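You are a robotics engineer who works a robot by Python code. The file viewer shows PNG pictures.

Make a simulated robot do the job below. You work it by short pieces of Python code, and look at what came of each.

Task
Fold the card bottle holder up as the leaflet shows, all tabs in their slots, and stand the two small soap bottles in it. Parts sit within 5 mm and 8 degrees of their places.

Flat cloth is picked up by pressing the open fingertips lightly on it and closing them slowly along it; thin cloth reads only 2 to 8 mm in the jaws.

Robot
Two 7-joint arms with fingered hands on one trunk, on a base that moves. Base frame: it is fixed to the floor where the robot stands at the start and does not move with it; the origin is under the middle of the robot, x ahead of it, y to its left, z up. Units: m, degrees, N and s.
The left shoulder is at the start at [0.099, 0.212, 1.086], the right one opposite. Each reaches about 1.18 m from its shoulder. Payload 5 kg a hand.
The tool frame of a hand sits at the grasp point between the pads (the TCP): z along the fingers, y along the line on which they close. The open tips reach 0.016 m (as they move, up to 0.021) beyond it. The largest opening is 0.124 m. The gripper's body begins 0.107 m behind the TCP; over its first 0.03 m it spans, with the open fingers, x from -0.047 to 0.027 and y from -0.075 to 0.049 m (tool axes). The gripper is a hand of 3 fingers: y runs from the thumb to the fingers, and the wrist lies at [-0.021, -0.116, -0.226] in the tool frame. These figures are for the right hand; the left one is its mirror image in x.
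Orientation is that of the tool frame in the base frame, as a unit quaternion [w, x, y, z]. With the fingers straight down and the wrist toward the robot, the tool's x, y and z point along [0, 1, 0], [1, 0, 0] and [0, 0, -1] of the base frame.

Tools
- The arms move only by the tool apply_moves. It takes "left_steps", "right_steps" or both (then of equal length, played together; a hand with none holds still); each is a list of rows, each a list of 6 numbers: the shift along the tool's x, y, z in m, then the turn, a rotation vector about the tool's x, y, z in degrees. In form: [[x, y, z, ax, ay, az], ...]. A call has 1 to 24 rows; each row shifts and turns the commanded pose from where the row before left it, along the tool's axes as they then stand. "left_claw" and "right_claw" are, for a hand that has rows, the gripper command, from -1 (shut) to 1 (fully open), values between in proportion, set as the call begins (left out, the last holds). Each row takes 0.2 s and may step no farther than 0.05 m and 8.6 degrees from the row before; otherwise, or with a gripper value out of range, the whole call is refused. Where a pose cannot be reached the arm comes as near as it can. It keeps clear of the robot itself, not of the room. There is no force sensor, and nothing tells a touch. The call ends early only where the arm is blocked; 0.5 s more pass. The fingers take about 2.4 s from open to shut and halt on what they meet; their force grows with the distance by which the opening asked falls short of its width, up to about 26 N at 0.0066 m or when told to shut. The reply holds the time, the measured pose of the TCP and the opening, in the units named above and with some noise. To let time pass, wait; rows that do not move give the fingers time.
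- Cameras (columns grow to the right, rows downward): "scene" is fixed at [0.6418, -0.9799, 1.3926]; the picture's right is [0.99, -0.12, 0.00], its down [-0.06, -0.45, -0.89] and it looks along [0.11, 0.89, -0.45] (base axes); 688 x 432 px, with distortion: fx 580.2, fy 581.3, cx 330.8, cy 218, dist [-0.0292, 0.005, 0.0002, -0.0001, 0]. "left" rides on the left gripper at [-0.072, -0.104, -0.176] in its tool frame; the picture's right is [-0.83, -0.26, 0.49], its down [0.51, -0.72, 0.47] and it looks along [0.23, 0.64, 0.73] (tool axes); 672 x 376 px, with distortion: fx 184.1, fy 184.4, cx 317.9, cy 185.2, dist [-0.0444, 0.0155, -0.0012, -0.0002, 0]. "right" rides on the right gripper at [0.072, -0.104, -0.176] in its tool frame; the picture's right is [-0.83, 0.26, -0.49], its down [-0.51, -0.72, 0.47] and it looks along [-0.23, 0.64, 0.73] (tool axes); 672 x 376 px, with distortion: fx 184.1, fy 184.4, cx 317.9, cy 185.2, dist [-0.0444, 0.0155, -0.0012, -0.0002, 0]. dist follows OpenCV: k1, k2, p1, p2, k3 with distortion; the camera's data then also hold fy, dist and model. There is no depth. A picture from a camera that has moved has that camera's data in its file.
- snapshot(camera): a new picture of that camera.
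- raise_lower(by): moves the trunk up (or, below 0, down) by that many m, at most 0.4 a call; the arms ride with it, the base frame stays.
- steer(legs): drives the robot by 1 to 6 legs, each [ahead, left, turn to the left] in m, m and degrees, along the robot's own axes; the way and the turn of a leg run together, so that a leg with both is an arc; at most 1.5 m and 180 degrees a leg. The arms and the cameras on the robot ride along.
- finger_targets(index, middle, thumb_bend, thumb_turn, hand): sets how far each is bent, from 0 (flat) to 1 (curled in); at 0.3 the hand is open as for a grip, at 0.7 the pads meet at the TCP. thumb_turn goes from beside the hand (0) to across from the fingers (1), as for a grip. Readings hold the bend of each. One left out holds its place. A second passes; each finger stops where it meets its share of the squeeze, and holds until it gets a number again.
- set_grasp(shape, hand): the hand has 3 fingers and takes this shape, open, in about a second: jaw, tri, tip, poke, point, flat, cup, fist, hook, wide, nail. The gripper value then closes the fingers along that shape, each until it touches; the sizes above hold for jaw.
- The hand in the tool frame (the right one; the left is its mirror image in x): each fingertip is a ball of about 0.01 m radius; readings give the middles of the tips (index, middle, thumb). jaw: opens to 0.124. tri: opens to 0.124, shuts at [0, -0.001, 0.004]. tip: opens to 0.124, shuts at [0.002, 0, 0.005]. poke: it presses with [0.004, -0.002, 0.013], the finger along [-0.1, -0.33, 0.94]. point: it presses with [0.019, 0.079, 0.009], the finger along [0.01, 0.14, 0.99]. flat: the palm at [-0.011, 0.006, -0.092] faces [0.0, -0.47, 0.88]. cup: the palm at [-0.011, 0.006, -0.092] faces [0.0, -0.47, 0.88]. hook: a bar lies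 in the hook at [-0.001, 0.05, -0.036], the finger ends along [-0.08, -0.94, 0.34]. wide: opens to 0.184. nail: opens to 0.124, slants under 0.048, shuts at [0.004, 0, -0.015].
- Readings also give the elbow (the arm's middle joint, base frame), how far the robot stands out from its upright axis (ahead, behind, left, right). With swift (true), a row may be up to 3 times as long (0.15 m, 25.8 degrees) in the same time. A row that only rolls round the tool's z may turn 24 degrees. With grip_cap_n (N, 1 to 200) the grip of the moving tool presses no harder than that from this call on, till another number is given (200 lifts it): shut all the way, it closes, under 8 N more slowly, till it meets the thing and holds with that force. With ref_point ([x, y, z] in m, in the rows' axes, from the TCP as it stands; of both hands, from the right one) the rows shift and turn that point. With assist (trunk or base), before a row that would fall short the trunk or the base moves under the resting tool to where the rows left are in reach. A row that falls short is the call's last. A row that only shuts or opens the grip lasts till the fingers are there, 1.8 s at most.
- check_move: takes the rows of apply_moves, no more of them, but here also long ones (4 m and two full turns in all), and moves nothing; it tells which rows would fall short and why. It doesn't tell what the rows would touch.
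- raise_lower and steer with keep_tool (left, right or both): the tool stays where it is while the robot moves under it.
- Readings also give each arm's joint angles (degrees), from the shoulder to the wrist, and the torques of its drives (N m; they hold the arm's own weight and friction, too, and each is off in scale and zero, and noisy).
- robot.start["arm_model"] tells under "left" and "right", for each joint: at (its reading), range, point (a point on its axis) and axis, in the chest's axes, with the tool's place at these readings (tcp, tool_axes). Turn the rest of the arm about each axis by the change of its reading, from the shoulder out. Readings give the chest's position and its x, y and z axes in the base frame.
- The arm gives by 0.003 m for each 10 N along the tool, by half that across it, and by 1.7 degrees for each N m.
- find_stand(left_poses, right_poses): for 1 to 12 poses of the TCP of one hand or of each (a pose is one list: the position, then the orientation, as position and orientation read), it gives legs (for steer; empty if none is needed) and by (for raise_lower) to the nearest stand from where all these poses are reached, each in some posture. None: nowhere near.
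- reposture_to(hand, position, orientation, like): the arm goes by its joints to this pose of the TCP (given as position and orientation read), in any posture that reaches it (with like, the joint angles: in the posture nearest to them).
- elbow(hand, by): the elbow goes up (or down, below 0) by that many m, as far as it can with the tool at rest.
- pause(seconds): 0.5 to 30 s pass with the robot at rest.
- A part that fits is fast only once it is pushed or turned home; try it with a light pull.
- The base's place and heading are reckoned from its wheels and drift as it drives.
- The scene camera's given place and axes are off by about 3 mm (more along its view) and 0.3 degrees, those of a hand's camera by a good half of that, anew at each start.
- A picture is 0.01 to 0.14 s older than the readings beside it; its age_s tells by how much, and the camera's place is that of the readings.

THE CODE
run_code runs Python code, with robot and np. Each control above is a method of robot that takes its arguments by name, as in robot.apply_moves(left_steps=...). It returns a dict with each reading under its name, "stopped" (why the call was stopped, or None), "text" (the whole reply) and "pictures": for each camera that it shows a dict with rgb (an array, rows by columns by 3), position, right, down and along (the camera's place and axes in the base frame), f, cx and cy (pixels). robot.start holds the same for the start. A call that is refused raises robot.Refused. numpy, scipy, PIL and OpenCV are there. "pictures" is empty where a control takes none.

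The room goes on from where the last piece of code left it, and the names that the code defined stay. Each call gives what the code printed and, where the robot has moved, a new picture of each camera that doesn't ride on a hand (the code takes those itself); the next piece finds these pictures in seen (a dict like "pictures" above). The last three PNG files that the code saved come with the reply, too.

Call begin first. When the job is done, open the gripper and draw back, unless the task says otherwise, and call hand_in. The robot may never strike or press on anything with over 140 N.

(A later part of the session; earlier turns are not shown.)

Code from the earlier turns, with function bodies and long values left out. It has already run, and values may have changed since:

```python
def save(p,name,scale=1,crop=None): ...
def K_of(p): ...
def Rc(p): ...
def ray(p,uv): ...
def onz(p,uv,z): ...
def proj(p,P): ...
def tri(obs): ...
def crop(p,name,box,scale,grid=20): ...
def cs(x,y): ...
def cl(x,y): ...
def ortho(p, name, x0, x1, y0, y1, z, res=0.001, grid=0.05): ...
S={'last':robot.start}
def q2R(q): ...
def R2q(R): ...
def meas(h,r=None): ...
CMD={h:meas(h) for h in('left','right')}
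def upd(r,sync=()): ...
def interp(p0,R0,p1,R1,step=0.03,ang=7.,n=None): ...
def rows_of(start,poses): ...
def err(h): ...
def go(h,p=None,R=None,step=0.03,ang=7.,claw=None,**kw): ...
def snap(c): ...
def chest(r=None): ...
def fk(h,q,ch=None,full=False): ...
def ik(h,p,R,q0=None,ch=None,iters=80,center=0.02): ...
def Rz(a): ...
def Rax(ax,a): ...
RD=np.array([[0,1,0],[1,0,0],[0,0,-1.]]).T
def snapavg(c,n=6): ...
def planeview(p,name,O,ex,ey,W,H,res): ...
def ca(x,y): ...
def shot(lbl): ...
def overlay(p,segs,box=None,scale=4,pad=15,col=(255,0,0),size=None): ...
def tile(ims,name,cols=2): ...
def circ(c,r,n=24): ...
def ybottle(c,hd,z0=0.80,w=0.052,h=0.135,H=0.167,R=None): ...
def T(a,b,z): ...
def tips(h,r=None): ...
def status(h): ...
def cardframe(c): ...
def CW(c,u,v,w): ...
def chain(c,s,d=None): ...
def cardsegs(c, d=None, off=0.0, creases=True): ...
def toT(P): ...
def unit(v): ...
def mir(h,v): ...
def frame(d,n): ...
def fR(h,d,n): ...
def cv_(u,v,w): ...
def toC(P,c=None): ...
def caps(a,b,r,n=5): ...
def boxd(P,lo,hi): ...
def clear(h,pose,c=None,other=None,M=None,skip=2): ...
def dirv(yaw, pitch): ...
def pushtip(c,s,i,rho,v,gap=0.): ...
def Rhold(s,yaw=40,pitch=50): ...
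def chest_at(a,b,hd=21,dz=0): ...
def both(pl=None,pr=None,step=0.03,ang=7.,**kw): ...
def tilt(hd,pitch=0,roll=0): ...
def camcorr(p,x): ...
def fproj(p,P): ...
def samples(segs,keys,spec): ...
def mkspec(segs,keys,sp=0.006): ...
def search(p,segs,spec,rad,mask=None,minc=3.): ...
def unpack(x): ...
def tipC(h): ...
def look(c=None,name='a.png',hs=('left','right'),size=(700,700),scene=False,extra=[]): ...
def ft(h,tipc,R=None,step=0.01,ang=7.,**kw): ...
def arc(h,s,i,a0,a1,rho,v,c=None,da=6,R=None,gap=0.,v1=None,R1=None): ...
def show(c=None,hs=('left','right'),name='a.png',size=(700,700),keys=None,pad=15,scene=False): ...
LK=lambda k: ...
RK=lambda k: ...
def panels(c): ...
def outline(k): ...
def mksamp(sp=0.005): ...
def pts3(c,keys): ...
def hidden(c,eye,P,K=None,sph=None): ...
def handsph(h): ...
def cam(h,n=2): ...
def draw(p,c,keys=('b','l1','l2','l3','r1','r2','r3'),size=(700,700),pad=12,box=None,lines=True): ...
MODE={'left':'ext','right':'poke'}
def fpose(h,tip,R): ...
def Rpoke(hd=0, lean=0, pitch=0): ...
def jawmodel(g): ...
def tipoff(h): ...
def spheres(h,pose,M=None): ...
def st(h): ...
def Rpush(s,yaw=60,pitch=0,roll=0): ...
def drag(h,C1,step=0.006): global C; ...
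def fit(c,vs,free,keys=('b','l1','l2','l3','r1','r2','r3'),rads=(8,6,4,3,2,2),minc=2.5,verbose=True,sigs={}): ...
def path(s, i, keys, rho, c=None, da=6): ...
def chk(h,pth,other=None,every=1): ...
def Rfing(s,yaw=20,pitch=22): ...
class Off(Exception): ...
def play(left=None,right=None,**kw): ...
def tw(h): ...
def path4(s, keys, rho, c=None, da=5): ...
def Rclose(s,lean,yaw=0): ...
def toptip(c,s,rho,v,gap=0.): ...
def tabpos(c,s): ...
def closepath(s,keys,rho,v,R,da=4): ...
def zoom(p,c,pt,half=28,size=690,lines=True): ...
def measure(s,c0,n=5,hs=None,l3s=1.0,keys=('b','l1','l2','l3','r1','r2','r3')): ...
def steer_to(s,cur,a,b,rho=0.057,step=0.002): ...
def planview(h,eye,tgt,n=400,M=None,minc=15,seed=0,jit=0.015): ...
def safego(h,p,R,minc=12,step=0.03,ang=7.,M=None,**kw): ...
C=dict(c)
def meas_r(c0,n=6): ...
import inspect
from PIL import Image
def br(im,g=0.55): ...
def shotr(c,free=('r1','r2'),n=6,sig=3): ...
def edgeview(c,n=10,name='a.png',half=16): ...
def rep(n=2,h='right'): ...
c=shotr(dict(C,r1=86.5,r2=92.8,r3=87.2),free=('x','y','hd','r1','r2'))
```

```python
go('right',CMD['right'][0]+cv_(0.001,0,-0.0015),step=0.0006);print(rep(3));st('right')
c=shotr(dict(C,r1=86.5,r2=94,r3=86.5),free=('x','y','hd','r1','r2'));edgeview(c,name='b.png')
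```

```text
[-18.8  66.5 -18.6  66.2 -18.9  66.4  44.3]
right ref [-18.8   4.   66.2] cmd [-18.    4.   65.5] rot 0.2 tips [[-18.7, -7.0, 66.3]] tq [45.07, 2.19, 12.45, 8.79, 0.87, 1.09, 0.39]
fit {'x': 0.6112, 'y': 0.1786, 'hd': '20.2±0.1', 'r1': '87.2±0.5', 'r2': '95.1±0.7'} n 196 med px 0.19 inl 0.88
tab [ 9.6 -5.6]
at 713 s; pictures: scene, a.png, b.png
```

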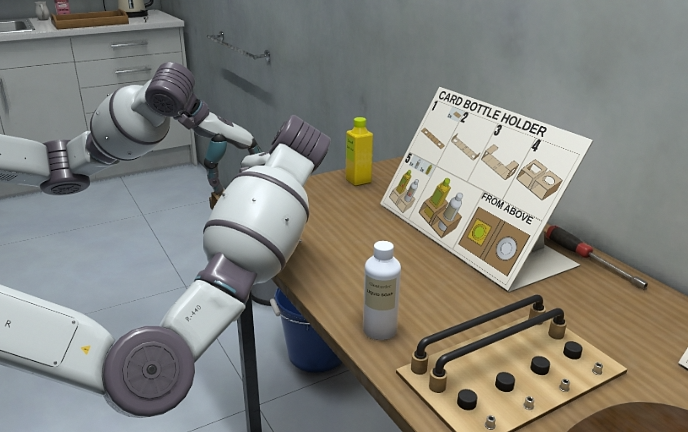

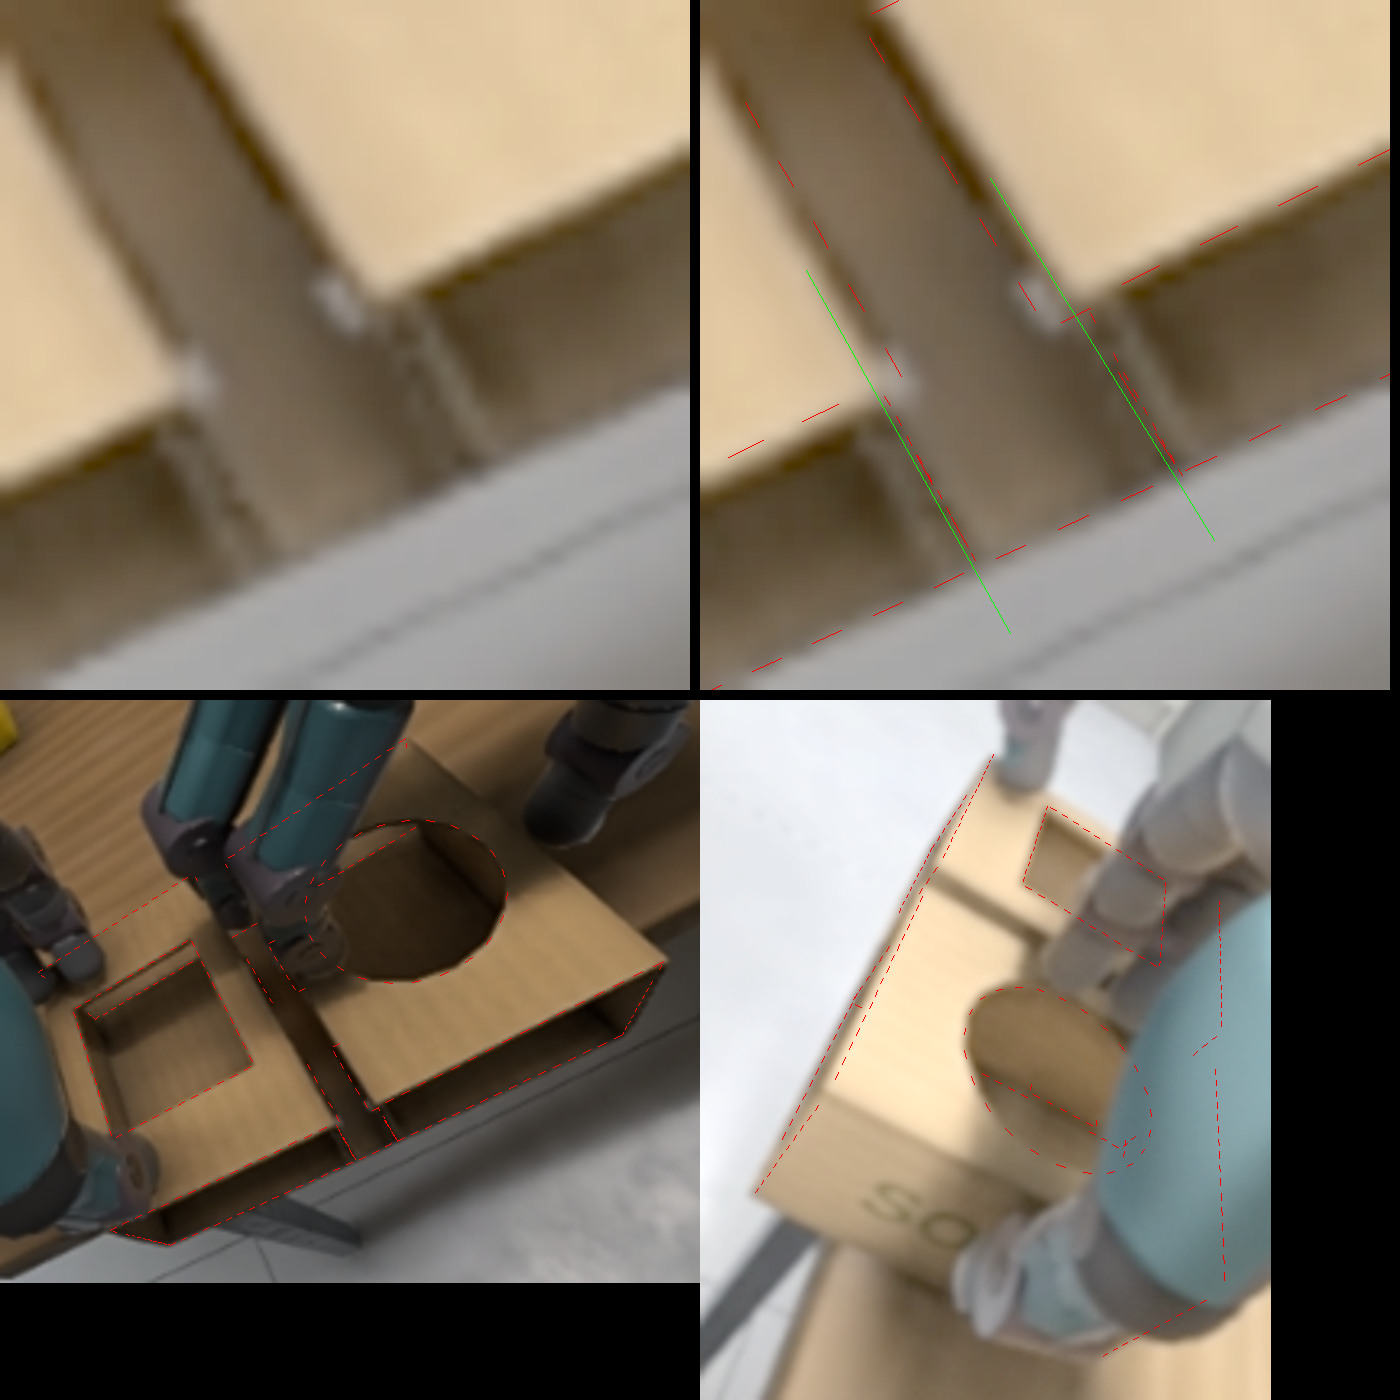

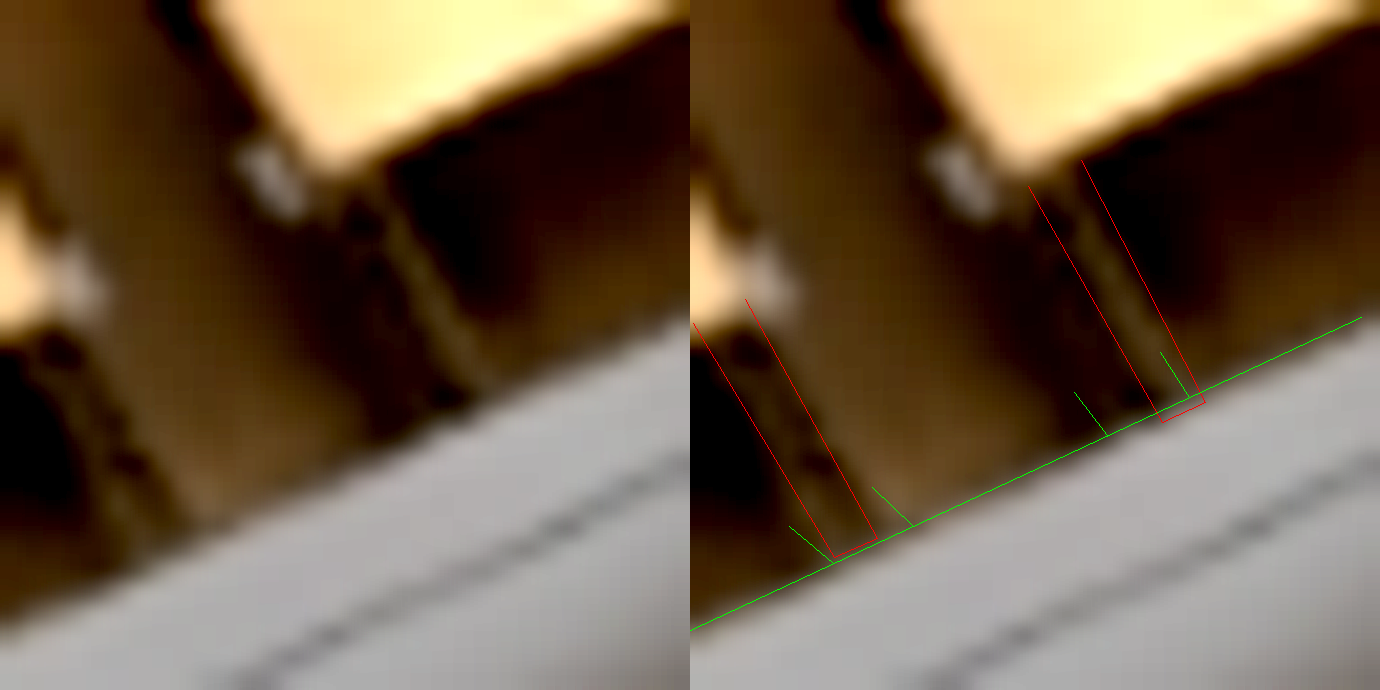

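```python
go('right',CMD['right'][0]+cv_(0.0055,0,0.0),step=0.001);print(rep(1));st('right')
c=shotr(dict(C,r1=88.5,r2=92.5,r3=88),free=('x','y','hd','r1','r2'))
go('right',CMD['right'][0]+cv_(-0.002,0,-0.004),step=0.001);print(rep(1));st('right')
go('right',CMD['right'][0]+cv_(-0.002,0,0.008),step=0.002)
go('right',CMD['right'][0]+cv_(-0.004,0,0.025),step=0.006);st('right')
upd(robot.pause(seconds=1.0))
c=shotr(dict(C,r1=88.5,r2=91.5,r3=88),free=('x','y','hd','r1','r2'));edgeview(c,name='b.png')
```

```text
[-14.7  65.3 -14.5  65.5 -14.8  65.3  44.2]
right ref [-14.8   4.5  65.3] cmd [-12.5   4.   65.5] rot 0.2 tips [[-14.6, -6.5, 65.4]] tq [43.98, 2.82, 12.32, 9.02, 0.89, 1.03, 0.39]
fit {'x': 0.6113, 'y': 0.1786, 'hd': '20.3±0.1', 'r1': '87.7±0.5', 'r2': '93.7±0.7'} n 198 med px 0.21 inl 0.89
tab [ 9.6 -4.2]
[-13.7  66.2 -12.5  65.9 -13.9  66.2  40.4]
right ref [-13.7   4.6  66. ] cmd [-14.5   4.   61.5] rot 0.7 tips [[-13.6, -6.4, 66.1]] tq [40.82, 4.43, 10.76, 7.51, 0.41, 0.2, 0.43]
right ref [-20.5   2.9  93.5] cmd [-20.5   4.   94.5] rot 0.3 tips [[-20.4, -8.1, 93.6]] tq [46.41, 2.38, 13.61, 8.54, 1.02, 1.19, 0.31]
fit {'x': 0.6112, 'y': 0.1786, 'hd': '20.2±0.1', 'r1': '87.9±0.5', 'r2': '92.0±0.8'} n 207 med px 0.19 inl 0.87
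tab [ 8.  -2.1]
at 721 s; pictures: scene, a.png, b.png
```

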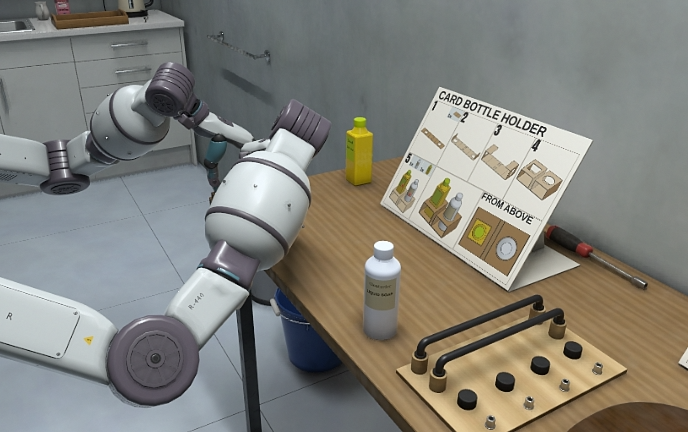

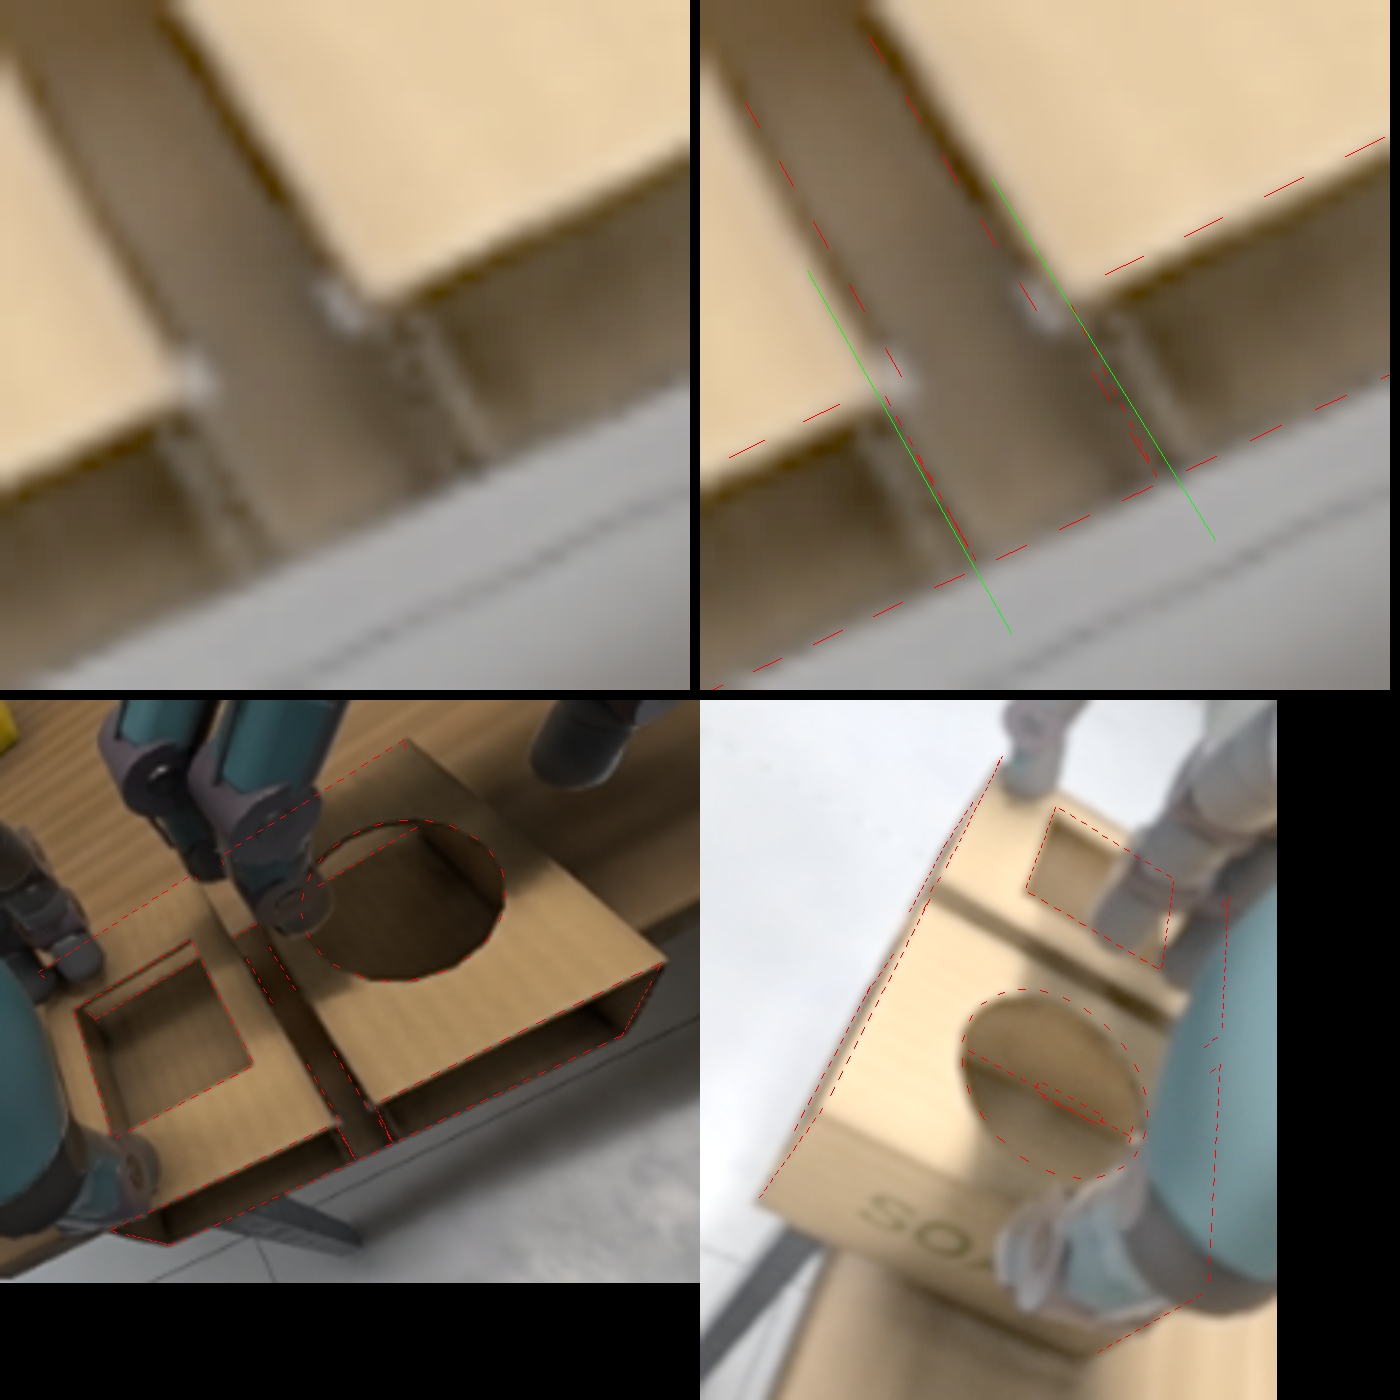

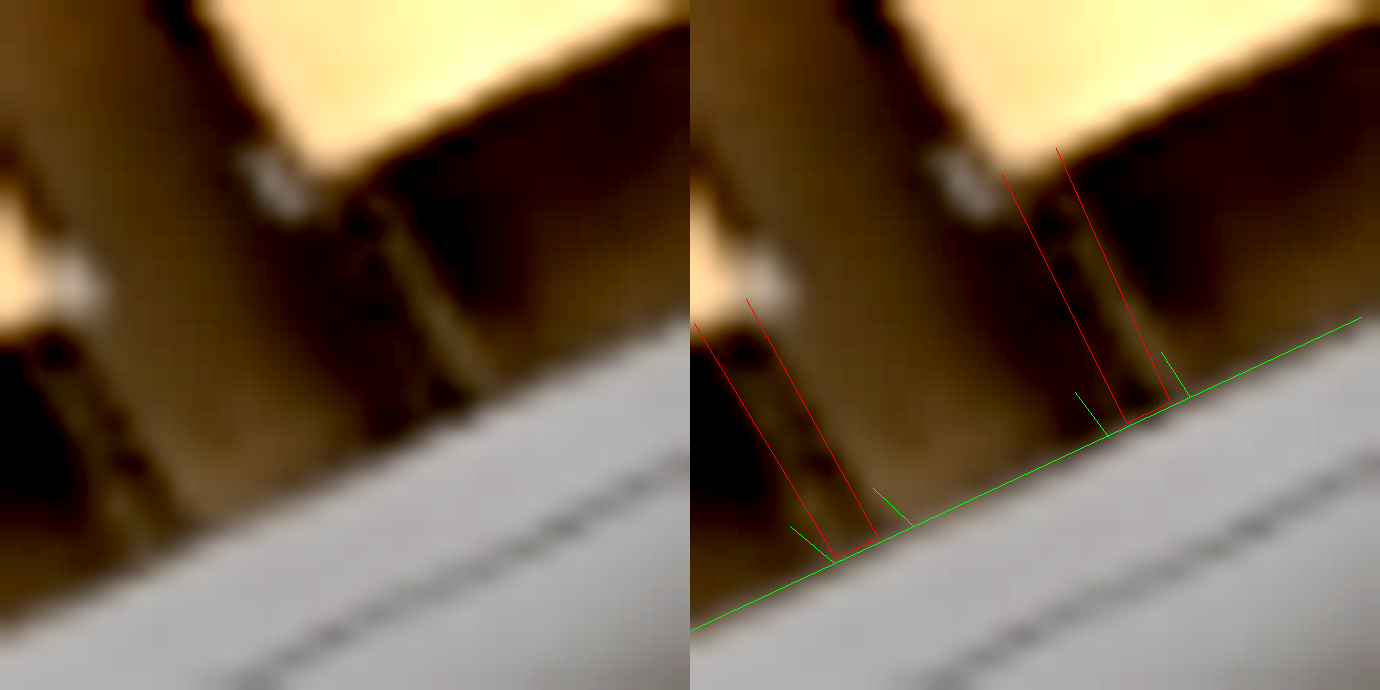

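```python
C.update(x=0.6110,y=0.1784,hd=20.2,r1=87.6,r2=92.6,r3=88.3)
st('left')
ft('left',(0.062,0,0.072),step=0.003)
ft('left',(0.062,0,0.100),step=0.008);st('left')
c=shotr(dict(C),free=('x','y','hd','r1','r2','l1','l2'))
ft('right',(-0.052,0.0,0.095),step=0.012)
ft('left',(0.0465,-0.034,0.095),step=0.012);st('left');st('right');print((toC(tips('right'))*1000).round(1))
print(clear('left',CMD['left'],other=CMD['right']))
for d in (0.0,0.10):
    pl=fpose('left',CW(C,0.0465,-0.034+d,0.052),CMD['left'][1]);pr=fpose('right',CW(C,-0.052,d,0.052),CMD['right'][1])
    print(clear('left',pl,other=pr)['hand'],robot.check_move(left_steps=rows_of(CMD['left'],[pl]),right_steps=rows_of(CMD['right'],[pr]))['text'][:200])
```

```text
left ref [62.  -1.9 66.8] cmd [61.5 -0.1 62.5] rot 0.8 tips [[59.1, 37.8, 66.9], [82.7, 40.2, 67.1], [66.9, -44.5, 68.6]] tq [33.03, 4.18, 10.4, 5.32, -0.51, 0.49, 0.07]
left ref [61.1 -0.1 98.2] cmd [ 62.   0. 100.] rot 0.4 tips [[57.6, 41.9, 97.6], [81.8, 41.9, 98.1], [66.0, -42.9, 100.4]] tq [41.16, 2.52, 12.75, 6.98, -0.73, 1.37, 0.34]
fit {'x': 0.6108, 'y': 0.1778, 'hd': '20.1±0.1', 'r1': '88.4±0.8', 'r2': '93.3±0.9', 'l1': '93.1±0.7', 'l2': '86.9±1.0'} n 206 med px 0.18 inl 0.87
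tab [ 9.6 -4.6]
left ref [ 45.5 -36.5  94.4] cmd [ 46.5 -34.   95. ] rot 0.6 tips [[42.0, 5.5, 94.0], [66.2, 5.5, 94.6], [50.4, -79.3, 96.3]] tq [38.67, 2.95, 12.65, 6.67, -0.93, 1.36, 0.3]
right ref [-53.4  -0.1  94.8] cmd [-52.  -0.  95.] rot 0.4 tips [[-53.2, -11.1, 95.0]] tq [44.32, 4.3, 13.21, 8.64, 1.03, 1.34, 0.5]
[[ -53.2  -11.1   95. ]
 [ -53.4   11.    94.9]
 [-141.4   -3.2   74.3]]
{'table': 86.4, 'tiptable': 86.3, 'white': 411.5, 'card': 26.2, 'hand': 53.3}
53.3 every row is in reach
left fingertips at the last pose, as now bent (base frame): [[0.602, 0.221, 0.853], [0.594, 0.243, 0.854], [0.52, 0.199, 0.855]]
right fingertips at the last pose, as now bent (b
53.3 every row is in reach
left fingertips at the last pose, as now bent (base frame): [[0.696, 0.255, 0.853], [0.688, 0.277, 0.854], [0.614, 0.233, 0.856]]
right fingertips at the last pose, as now bent (
at 726 s; pictures: scene, a.png
```

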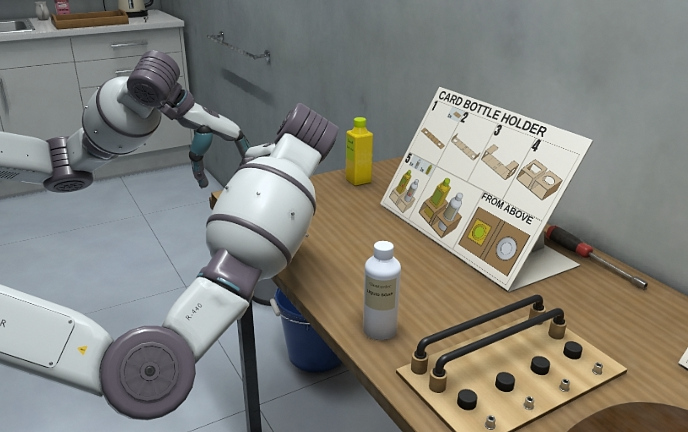

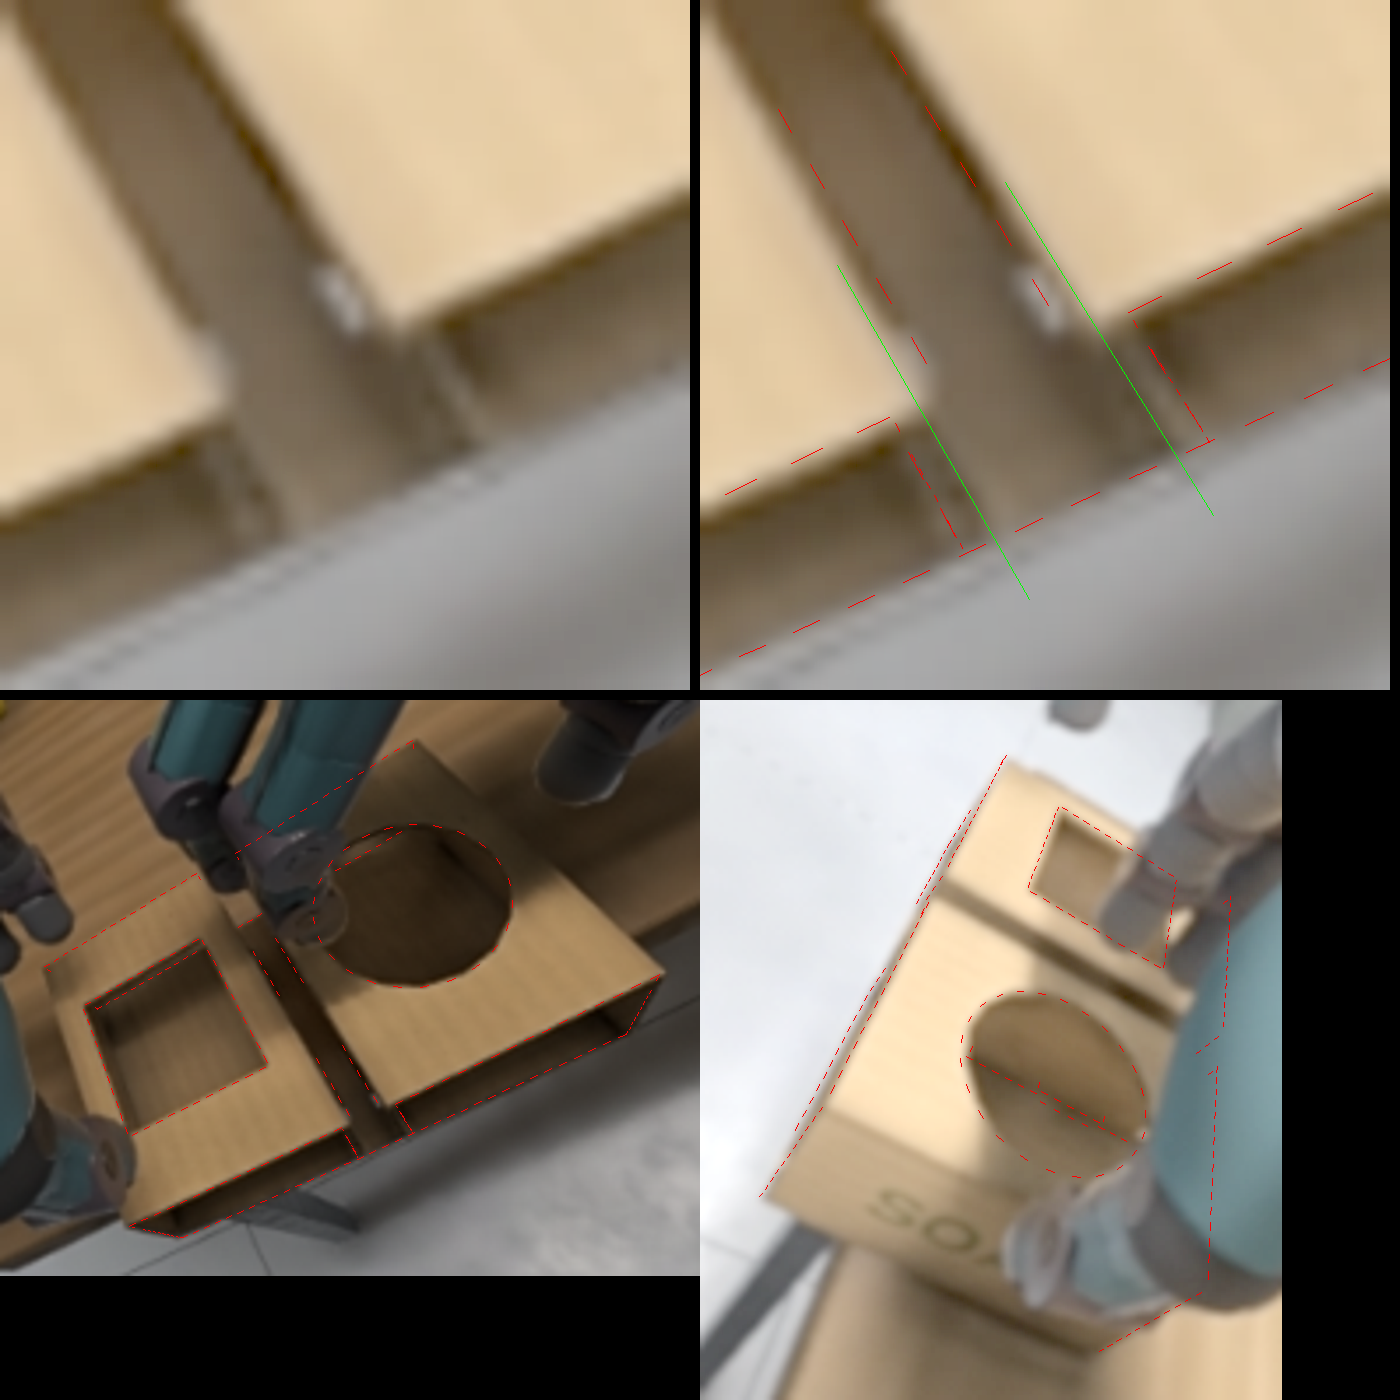

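```python
Rl,Rr=CMD['left'][1],CMD['right'][1]
def pp(d,w): return dict(pl=fpose('left',CW(C,0.037,-0.034+d,w),Rl),pr=fpose('right',CW(C,-0.051,-0.003+d,w),Rr))
both(**pp(0,0.085),step=0.008)
both(**pp(0,0.053),step=0.006);st('left');st('right')
both(**pp(0.03,0.053),step=0.005)
c=shotr(dict(C,x=CW(C,0,0.02,0)[0],y=CW(C,0,0.02,0)[1]),free=('x','y','hd'));st('left');st('right')
```

```text
left ref [ 38.2 -35.3  51.4] cmd [ 37. -34.  53.] rot 0.5 tips [[34.7, 6.7, 50.9], [58.9, 6.7, 51.5], [43.0, -78.1, 53.4]] tq [39.23, 4.47, 12.83, 7.53, -0.81, 1.43, 0.25]
right ref [-51.8  -2.7  53.4] cmd [-51.  -3.  53.] rot 0.3 tips [[-51.6, -13.7, 53.5]] tq [43.82, 4.72, 13.09, 8.6, 1.19, 1.09, 0.57]
fit {'x': 0.6279, 'y': 0.1845, 'hd': '19.9±0.2'} n 150 med px 1.02 inl 0.36
tab [ 8.8 -2.6]
left ref [36.7 -5.3 51.9] cmd [37. -4. 53.] rot 0.5 tips [[33.2, 36.7, 51.4], [57.4, 36.8, 52.0], [41.6, -48.1, 53.9]] tq [40.31, 2.55, 13.21, 7.49, -0.97, 1.54, 0.15]
right ref [-53.2  27.9  51.8] cmd [-51.  27.  53.] rot 0.2 tips [[-53.0, 16.9, 51.9]] tq [45.91, 2.86, 12.39, 8.41, 1.07, 1.25, 0.24]
at 731 s; pictures: scene, a.png
```

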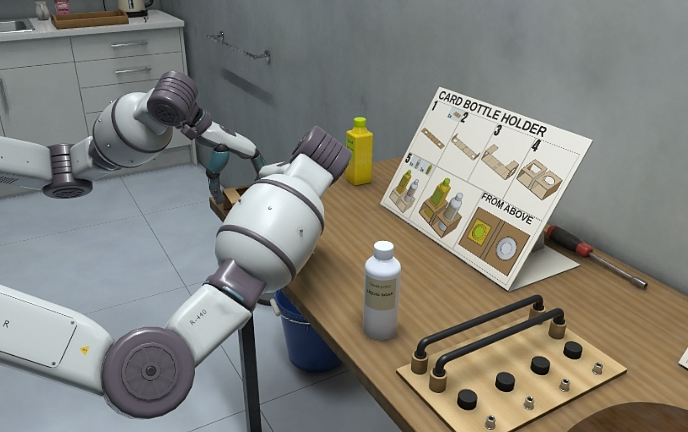

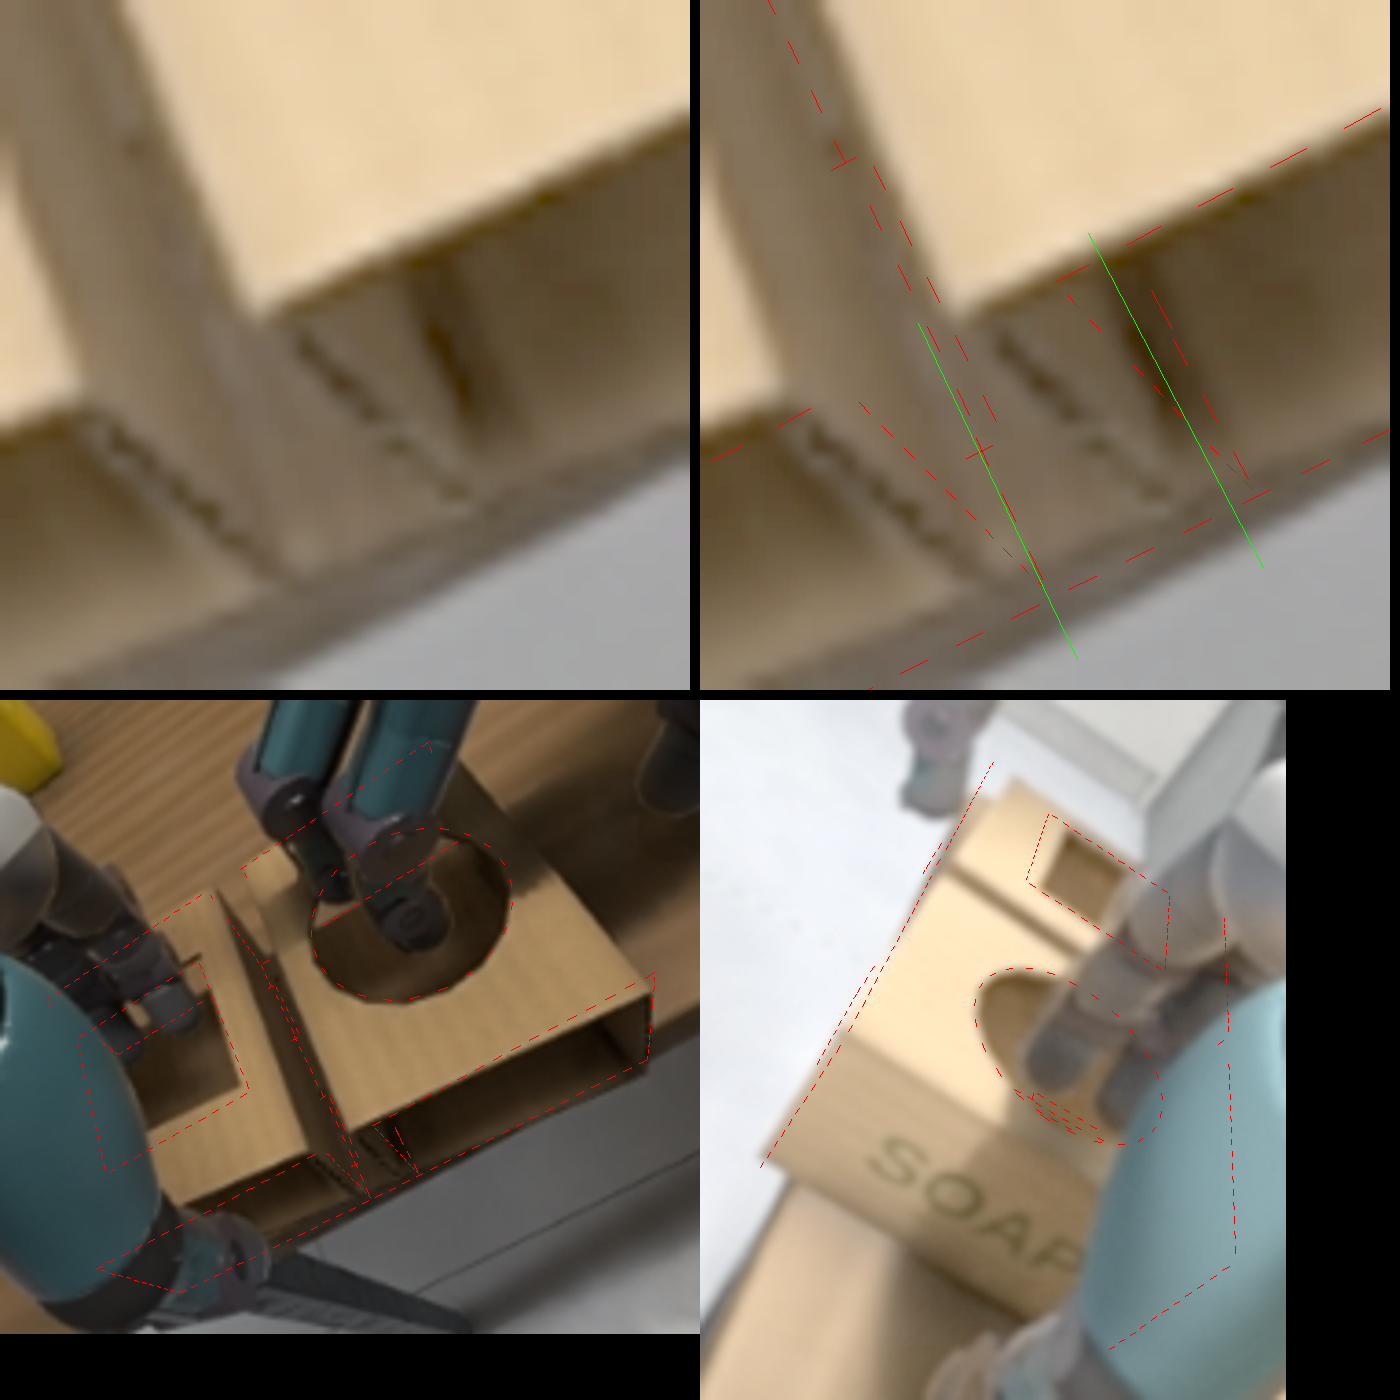

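```python
def pp(d,w,e=0): return dict(pl=fpose('left',CW(C,0.037,-0.034+d,w),Rl),pr=fpose('right',CW(C,-0.051,-0.003+d+e,w),Rr))
both(**pp(0.10,0.053,0.004),step=0.007)
both(**pp(0.092,0.055,0.004),step=0.004)
both(**pp(0.092,0.115,0.004),step=0.01)
c0=dict(C,x=CW(C,0.002,0.093,0)[0],y=CW(C,0.002,0.093,0)[1])
vs=[cam('left',4),cam('right',4)]
c=fit(c0,vs,['x','y','hd']);c=fit(c,vs,['x','y','z','hd','l1','r1'],rads=(3,2,2),sigs={'l1':1,'r1':1})
tile([draw(vs[0],c),draw(vs[1],c)],'a.png');print(toT(CW(c,0,0,0)))
```

```text
fit {'x': 0.6991, 'y': 0.212, 'hd': '17.2±0.2'} n 299 med px 0.33 inl 0.78
fit {'x': 0.699, 'y': 0.2118, 'z': 0.8035, 'hd': '17.1±0.2', 'l1': '93.7±0.4', 'r1': '88.1±0.5'} n 296 med px 0.29 inl 0.80
[ 0.1292 -0.1821  0.8035]
at 736 s; pictures: scene, a.png
```

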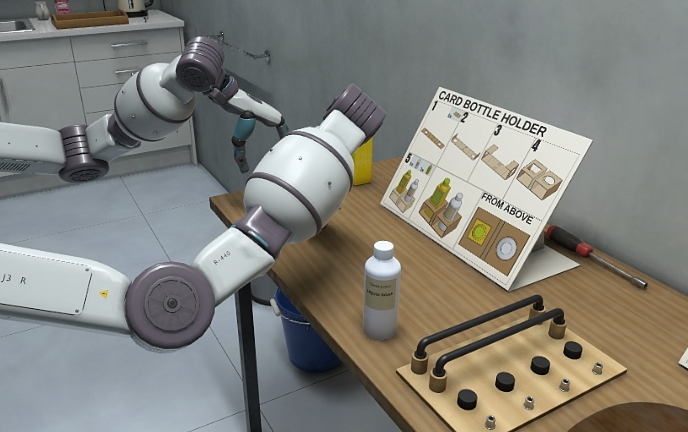

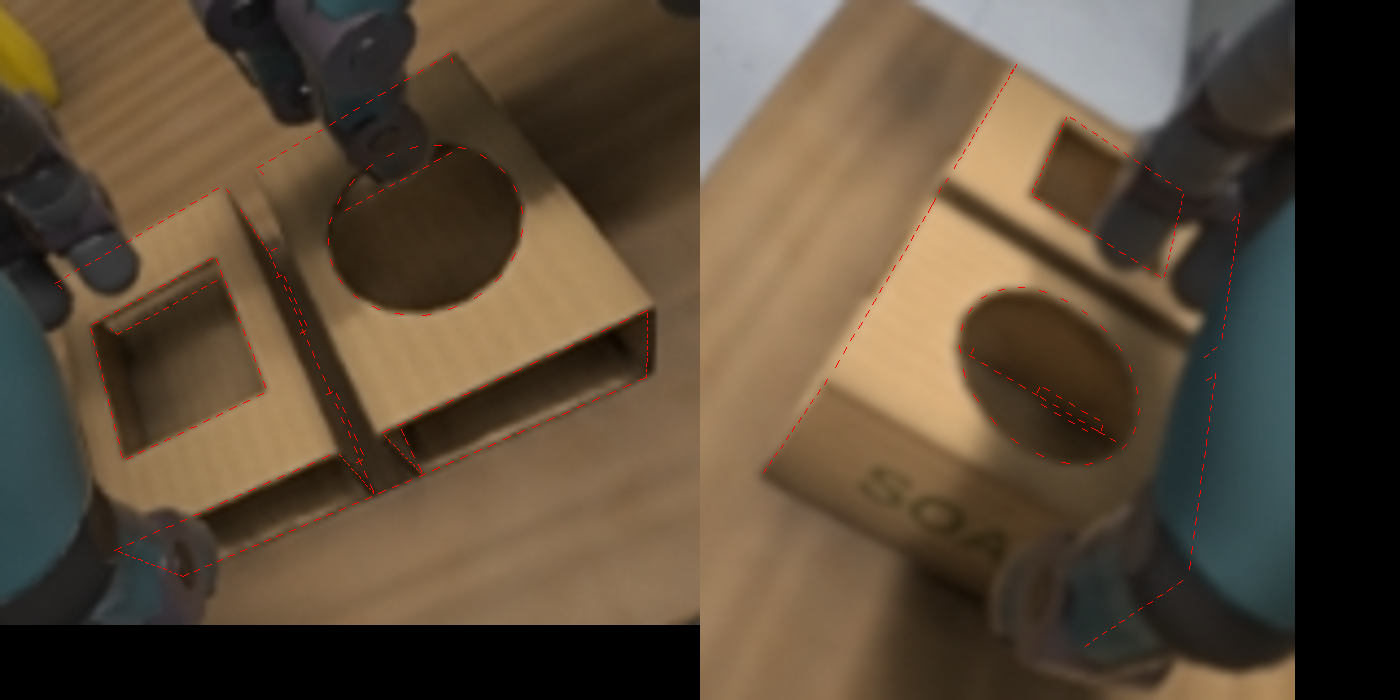

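```python
C.update({k:c[k] for k in('x','y','hd')});C.update(z=0.803,l1=93.5,r1=87.8,r2=92.4)
MODE['right']='jaw';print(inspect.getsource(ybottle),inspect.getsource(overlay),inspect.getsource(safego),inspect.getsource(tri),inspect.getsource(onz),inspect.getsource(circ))
both(pl=(CMD['left'][0]+[0,0,0.10],Rl),pr=(CMD['right'][0]+[0,0,0.13],Rr),step=0.02)
go('right',T(0.10,-0.42,1.06),Rz(20)@RD,step=0.025,claw=1)
go('left',T(0.16,-0.12,1.03),Rz(20)@RD,step=0.025,claw=1)
pl=cam('left',4); pr=cam('right',4)
Image.fromarray(pl['rgb']).resize((1344,752),Image.BICUBIC).save('l.png')
Image.fromarray(pr['rgb']).resize((1344,752),Image.BICUBIC).save('r.png')
s=snapavg('scene',6)
Image.fromarray(s['rgb']).crop((330,80,620,350)).resize((1305,1215),Image.LANCZOS).save('s.png')
print(S['last']['text'])
```

```text
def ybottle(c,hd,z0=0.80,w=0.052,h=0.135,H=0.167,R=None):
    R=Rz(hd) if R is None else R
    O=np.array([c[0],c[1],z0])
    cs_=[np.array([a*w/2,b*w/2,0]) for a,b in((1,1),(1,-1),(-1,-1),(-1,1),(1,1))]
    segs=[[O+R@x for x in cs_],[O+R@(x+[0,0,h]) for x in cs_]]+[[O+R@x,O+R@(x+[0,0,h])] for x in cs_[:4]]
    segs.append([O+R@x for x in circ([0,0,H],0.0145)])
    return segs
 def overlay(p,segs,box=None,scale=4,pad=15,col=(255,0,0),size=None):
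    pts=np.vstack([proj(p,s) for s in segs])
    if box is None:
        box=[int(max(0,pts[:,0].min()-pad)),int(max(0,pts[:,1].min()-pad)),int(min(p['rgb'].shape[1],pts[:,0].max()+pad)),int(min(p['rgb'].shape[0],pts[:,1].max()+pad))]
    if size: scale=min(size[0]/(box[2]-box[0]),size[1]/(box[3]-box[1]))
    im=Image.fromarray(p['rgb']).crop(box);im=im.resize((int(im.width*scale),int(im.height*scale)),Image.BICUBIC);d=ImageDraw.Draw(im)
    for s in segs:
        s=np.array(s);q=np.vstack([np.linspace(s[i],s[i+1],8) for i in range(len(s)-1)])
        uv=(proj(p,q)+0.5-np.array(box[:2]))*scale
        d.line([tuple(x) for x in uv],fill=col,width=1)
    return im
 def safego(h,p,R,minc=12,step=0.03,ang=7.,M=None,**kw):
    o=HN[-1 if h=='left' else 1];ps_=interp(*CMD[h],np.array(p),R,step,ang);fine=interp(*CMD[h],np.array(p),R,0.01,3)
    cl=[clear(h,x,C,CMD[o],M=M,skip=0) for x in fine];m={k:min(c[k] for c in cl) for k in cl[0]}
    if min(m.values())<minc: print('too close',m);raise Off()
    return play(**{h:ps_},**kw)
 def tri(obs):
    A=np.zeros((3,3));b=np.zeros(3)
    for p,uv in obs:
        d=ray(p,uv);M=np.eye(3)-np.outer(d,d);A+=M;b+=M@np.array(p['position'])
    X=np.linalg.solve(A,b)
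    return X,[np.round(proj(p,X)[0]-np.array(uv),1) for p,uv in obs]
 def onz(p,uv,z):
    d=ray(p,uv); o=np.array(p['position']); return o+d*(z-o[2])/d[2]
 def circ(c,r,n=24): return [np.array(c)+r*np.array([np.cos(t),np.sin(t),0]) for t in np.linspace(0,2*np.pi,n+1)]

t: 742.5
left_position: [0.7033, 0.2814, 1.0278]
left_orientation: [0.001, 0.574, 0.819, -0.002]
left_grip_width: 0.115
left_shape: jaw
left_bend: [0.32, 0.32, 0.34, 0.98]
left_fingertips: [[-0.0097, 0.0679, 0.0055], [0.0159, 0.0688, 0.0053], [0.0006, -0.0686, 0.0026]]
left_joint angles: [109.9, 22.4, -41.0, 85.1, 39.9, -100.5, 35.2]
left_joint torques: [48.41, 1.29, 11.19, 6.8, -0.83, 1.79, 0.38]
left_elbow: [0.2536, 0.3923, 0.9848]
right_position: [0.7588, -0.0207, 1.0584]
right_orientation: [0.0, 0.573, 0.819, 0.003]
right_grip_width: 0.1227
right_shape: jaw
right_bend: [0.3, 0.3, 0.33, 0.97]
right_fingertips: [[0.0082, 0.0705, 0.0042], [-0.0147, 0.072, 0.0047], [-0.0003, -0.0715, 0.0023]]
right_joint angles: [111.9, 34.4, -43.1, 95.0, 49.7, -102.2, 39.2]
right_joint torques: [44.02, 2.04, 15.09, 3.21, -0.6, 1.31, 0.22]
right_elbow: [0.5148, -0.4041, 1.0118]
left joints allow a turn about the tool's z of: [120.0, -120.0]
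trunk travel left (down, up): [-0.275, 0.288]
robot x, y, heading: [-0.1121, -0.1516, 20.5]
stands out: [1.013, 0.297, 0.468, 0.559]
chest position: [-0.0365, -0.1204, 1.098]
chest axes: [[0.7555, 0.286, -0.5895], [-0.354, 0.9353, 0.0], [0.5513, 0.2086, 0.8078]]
at 743 s; pictures: scene, l.png, r.png, s.png
```

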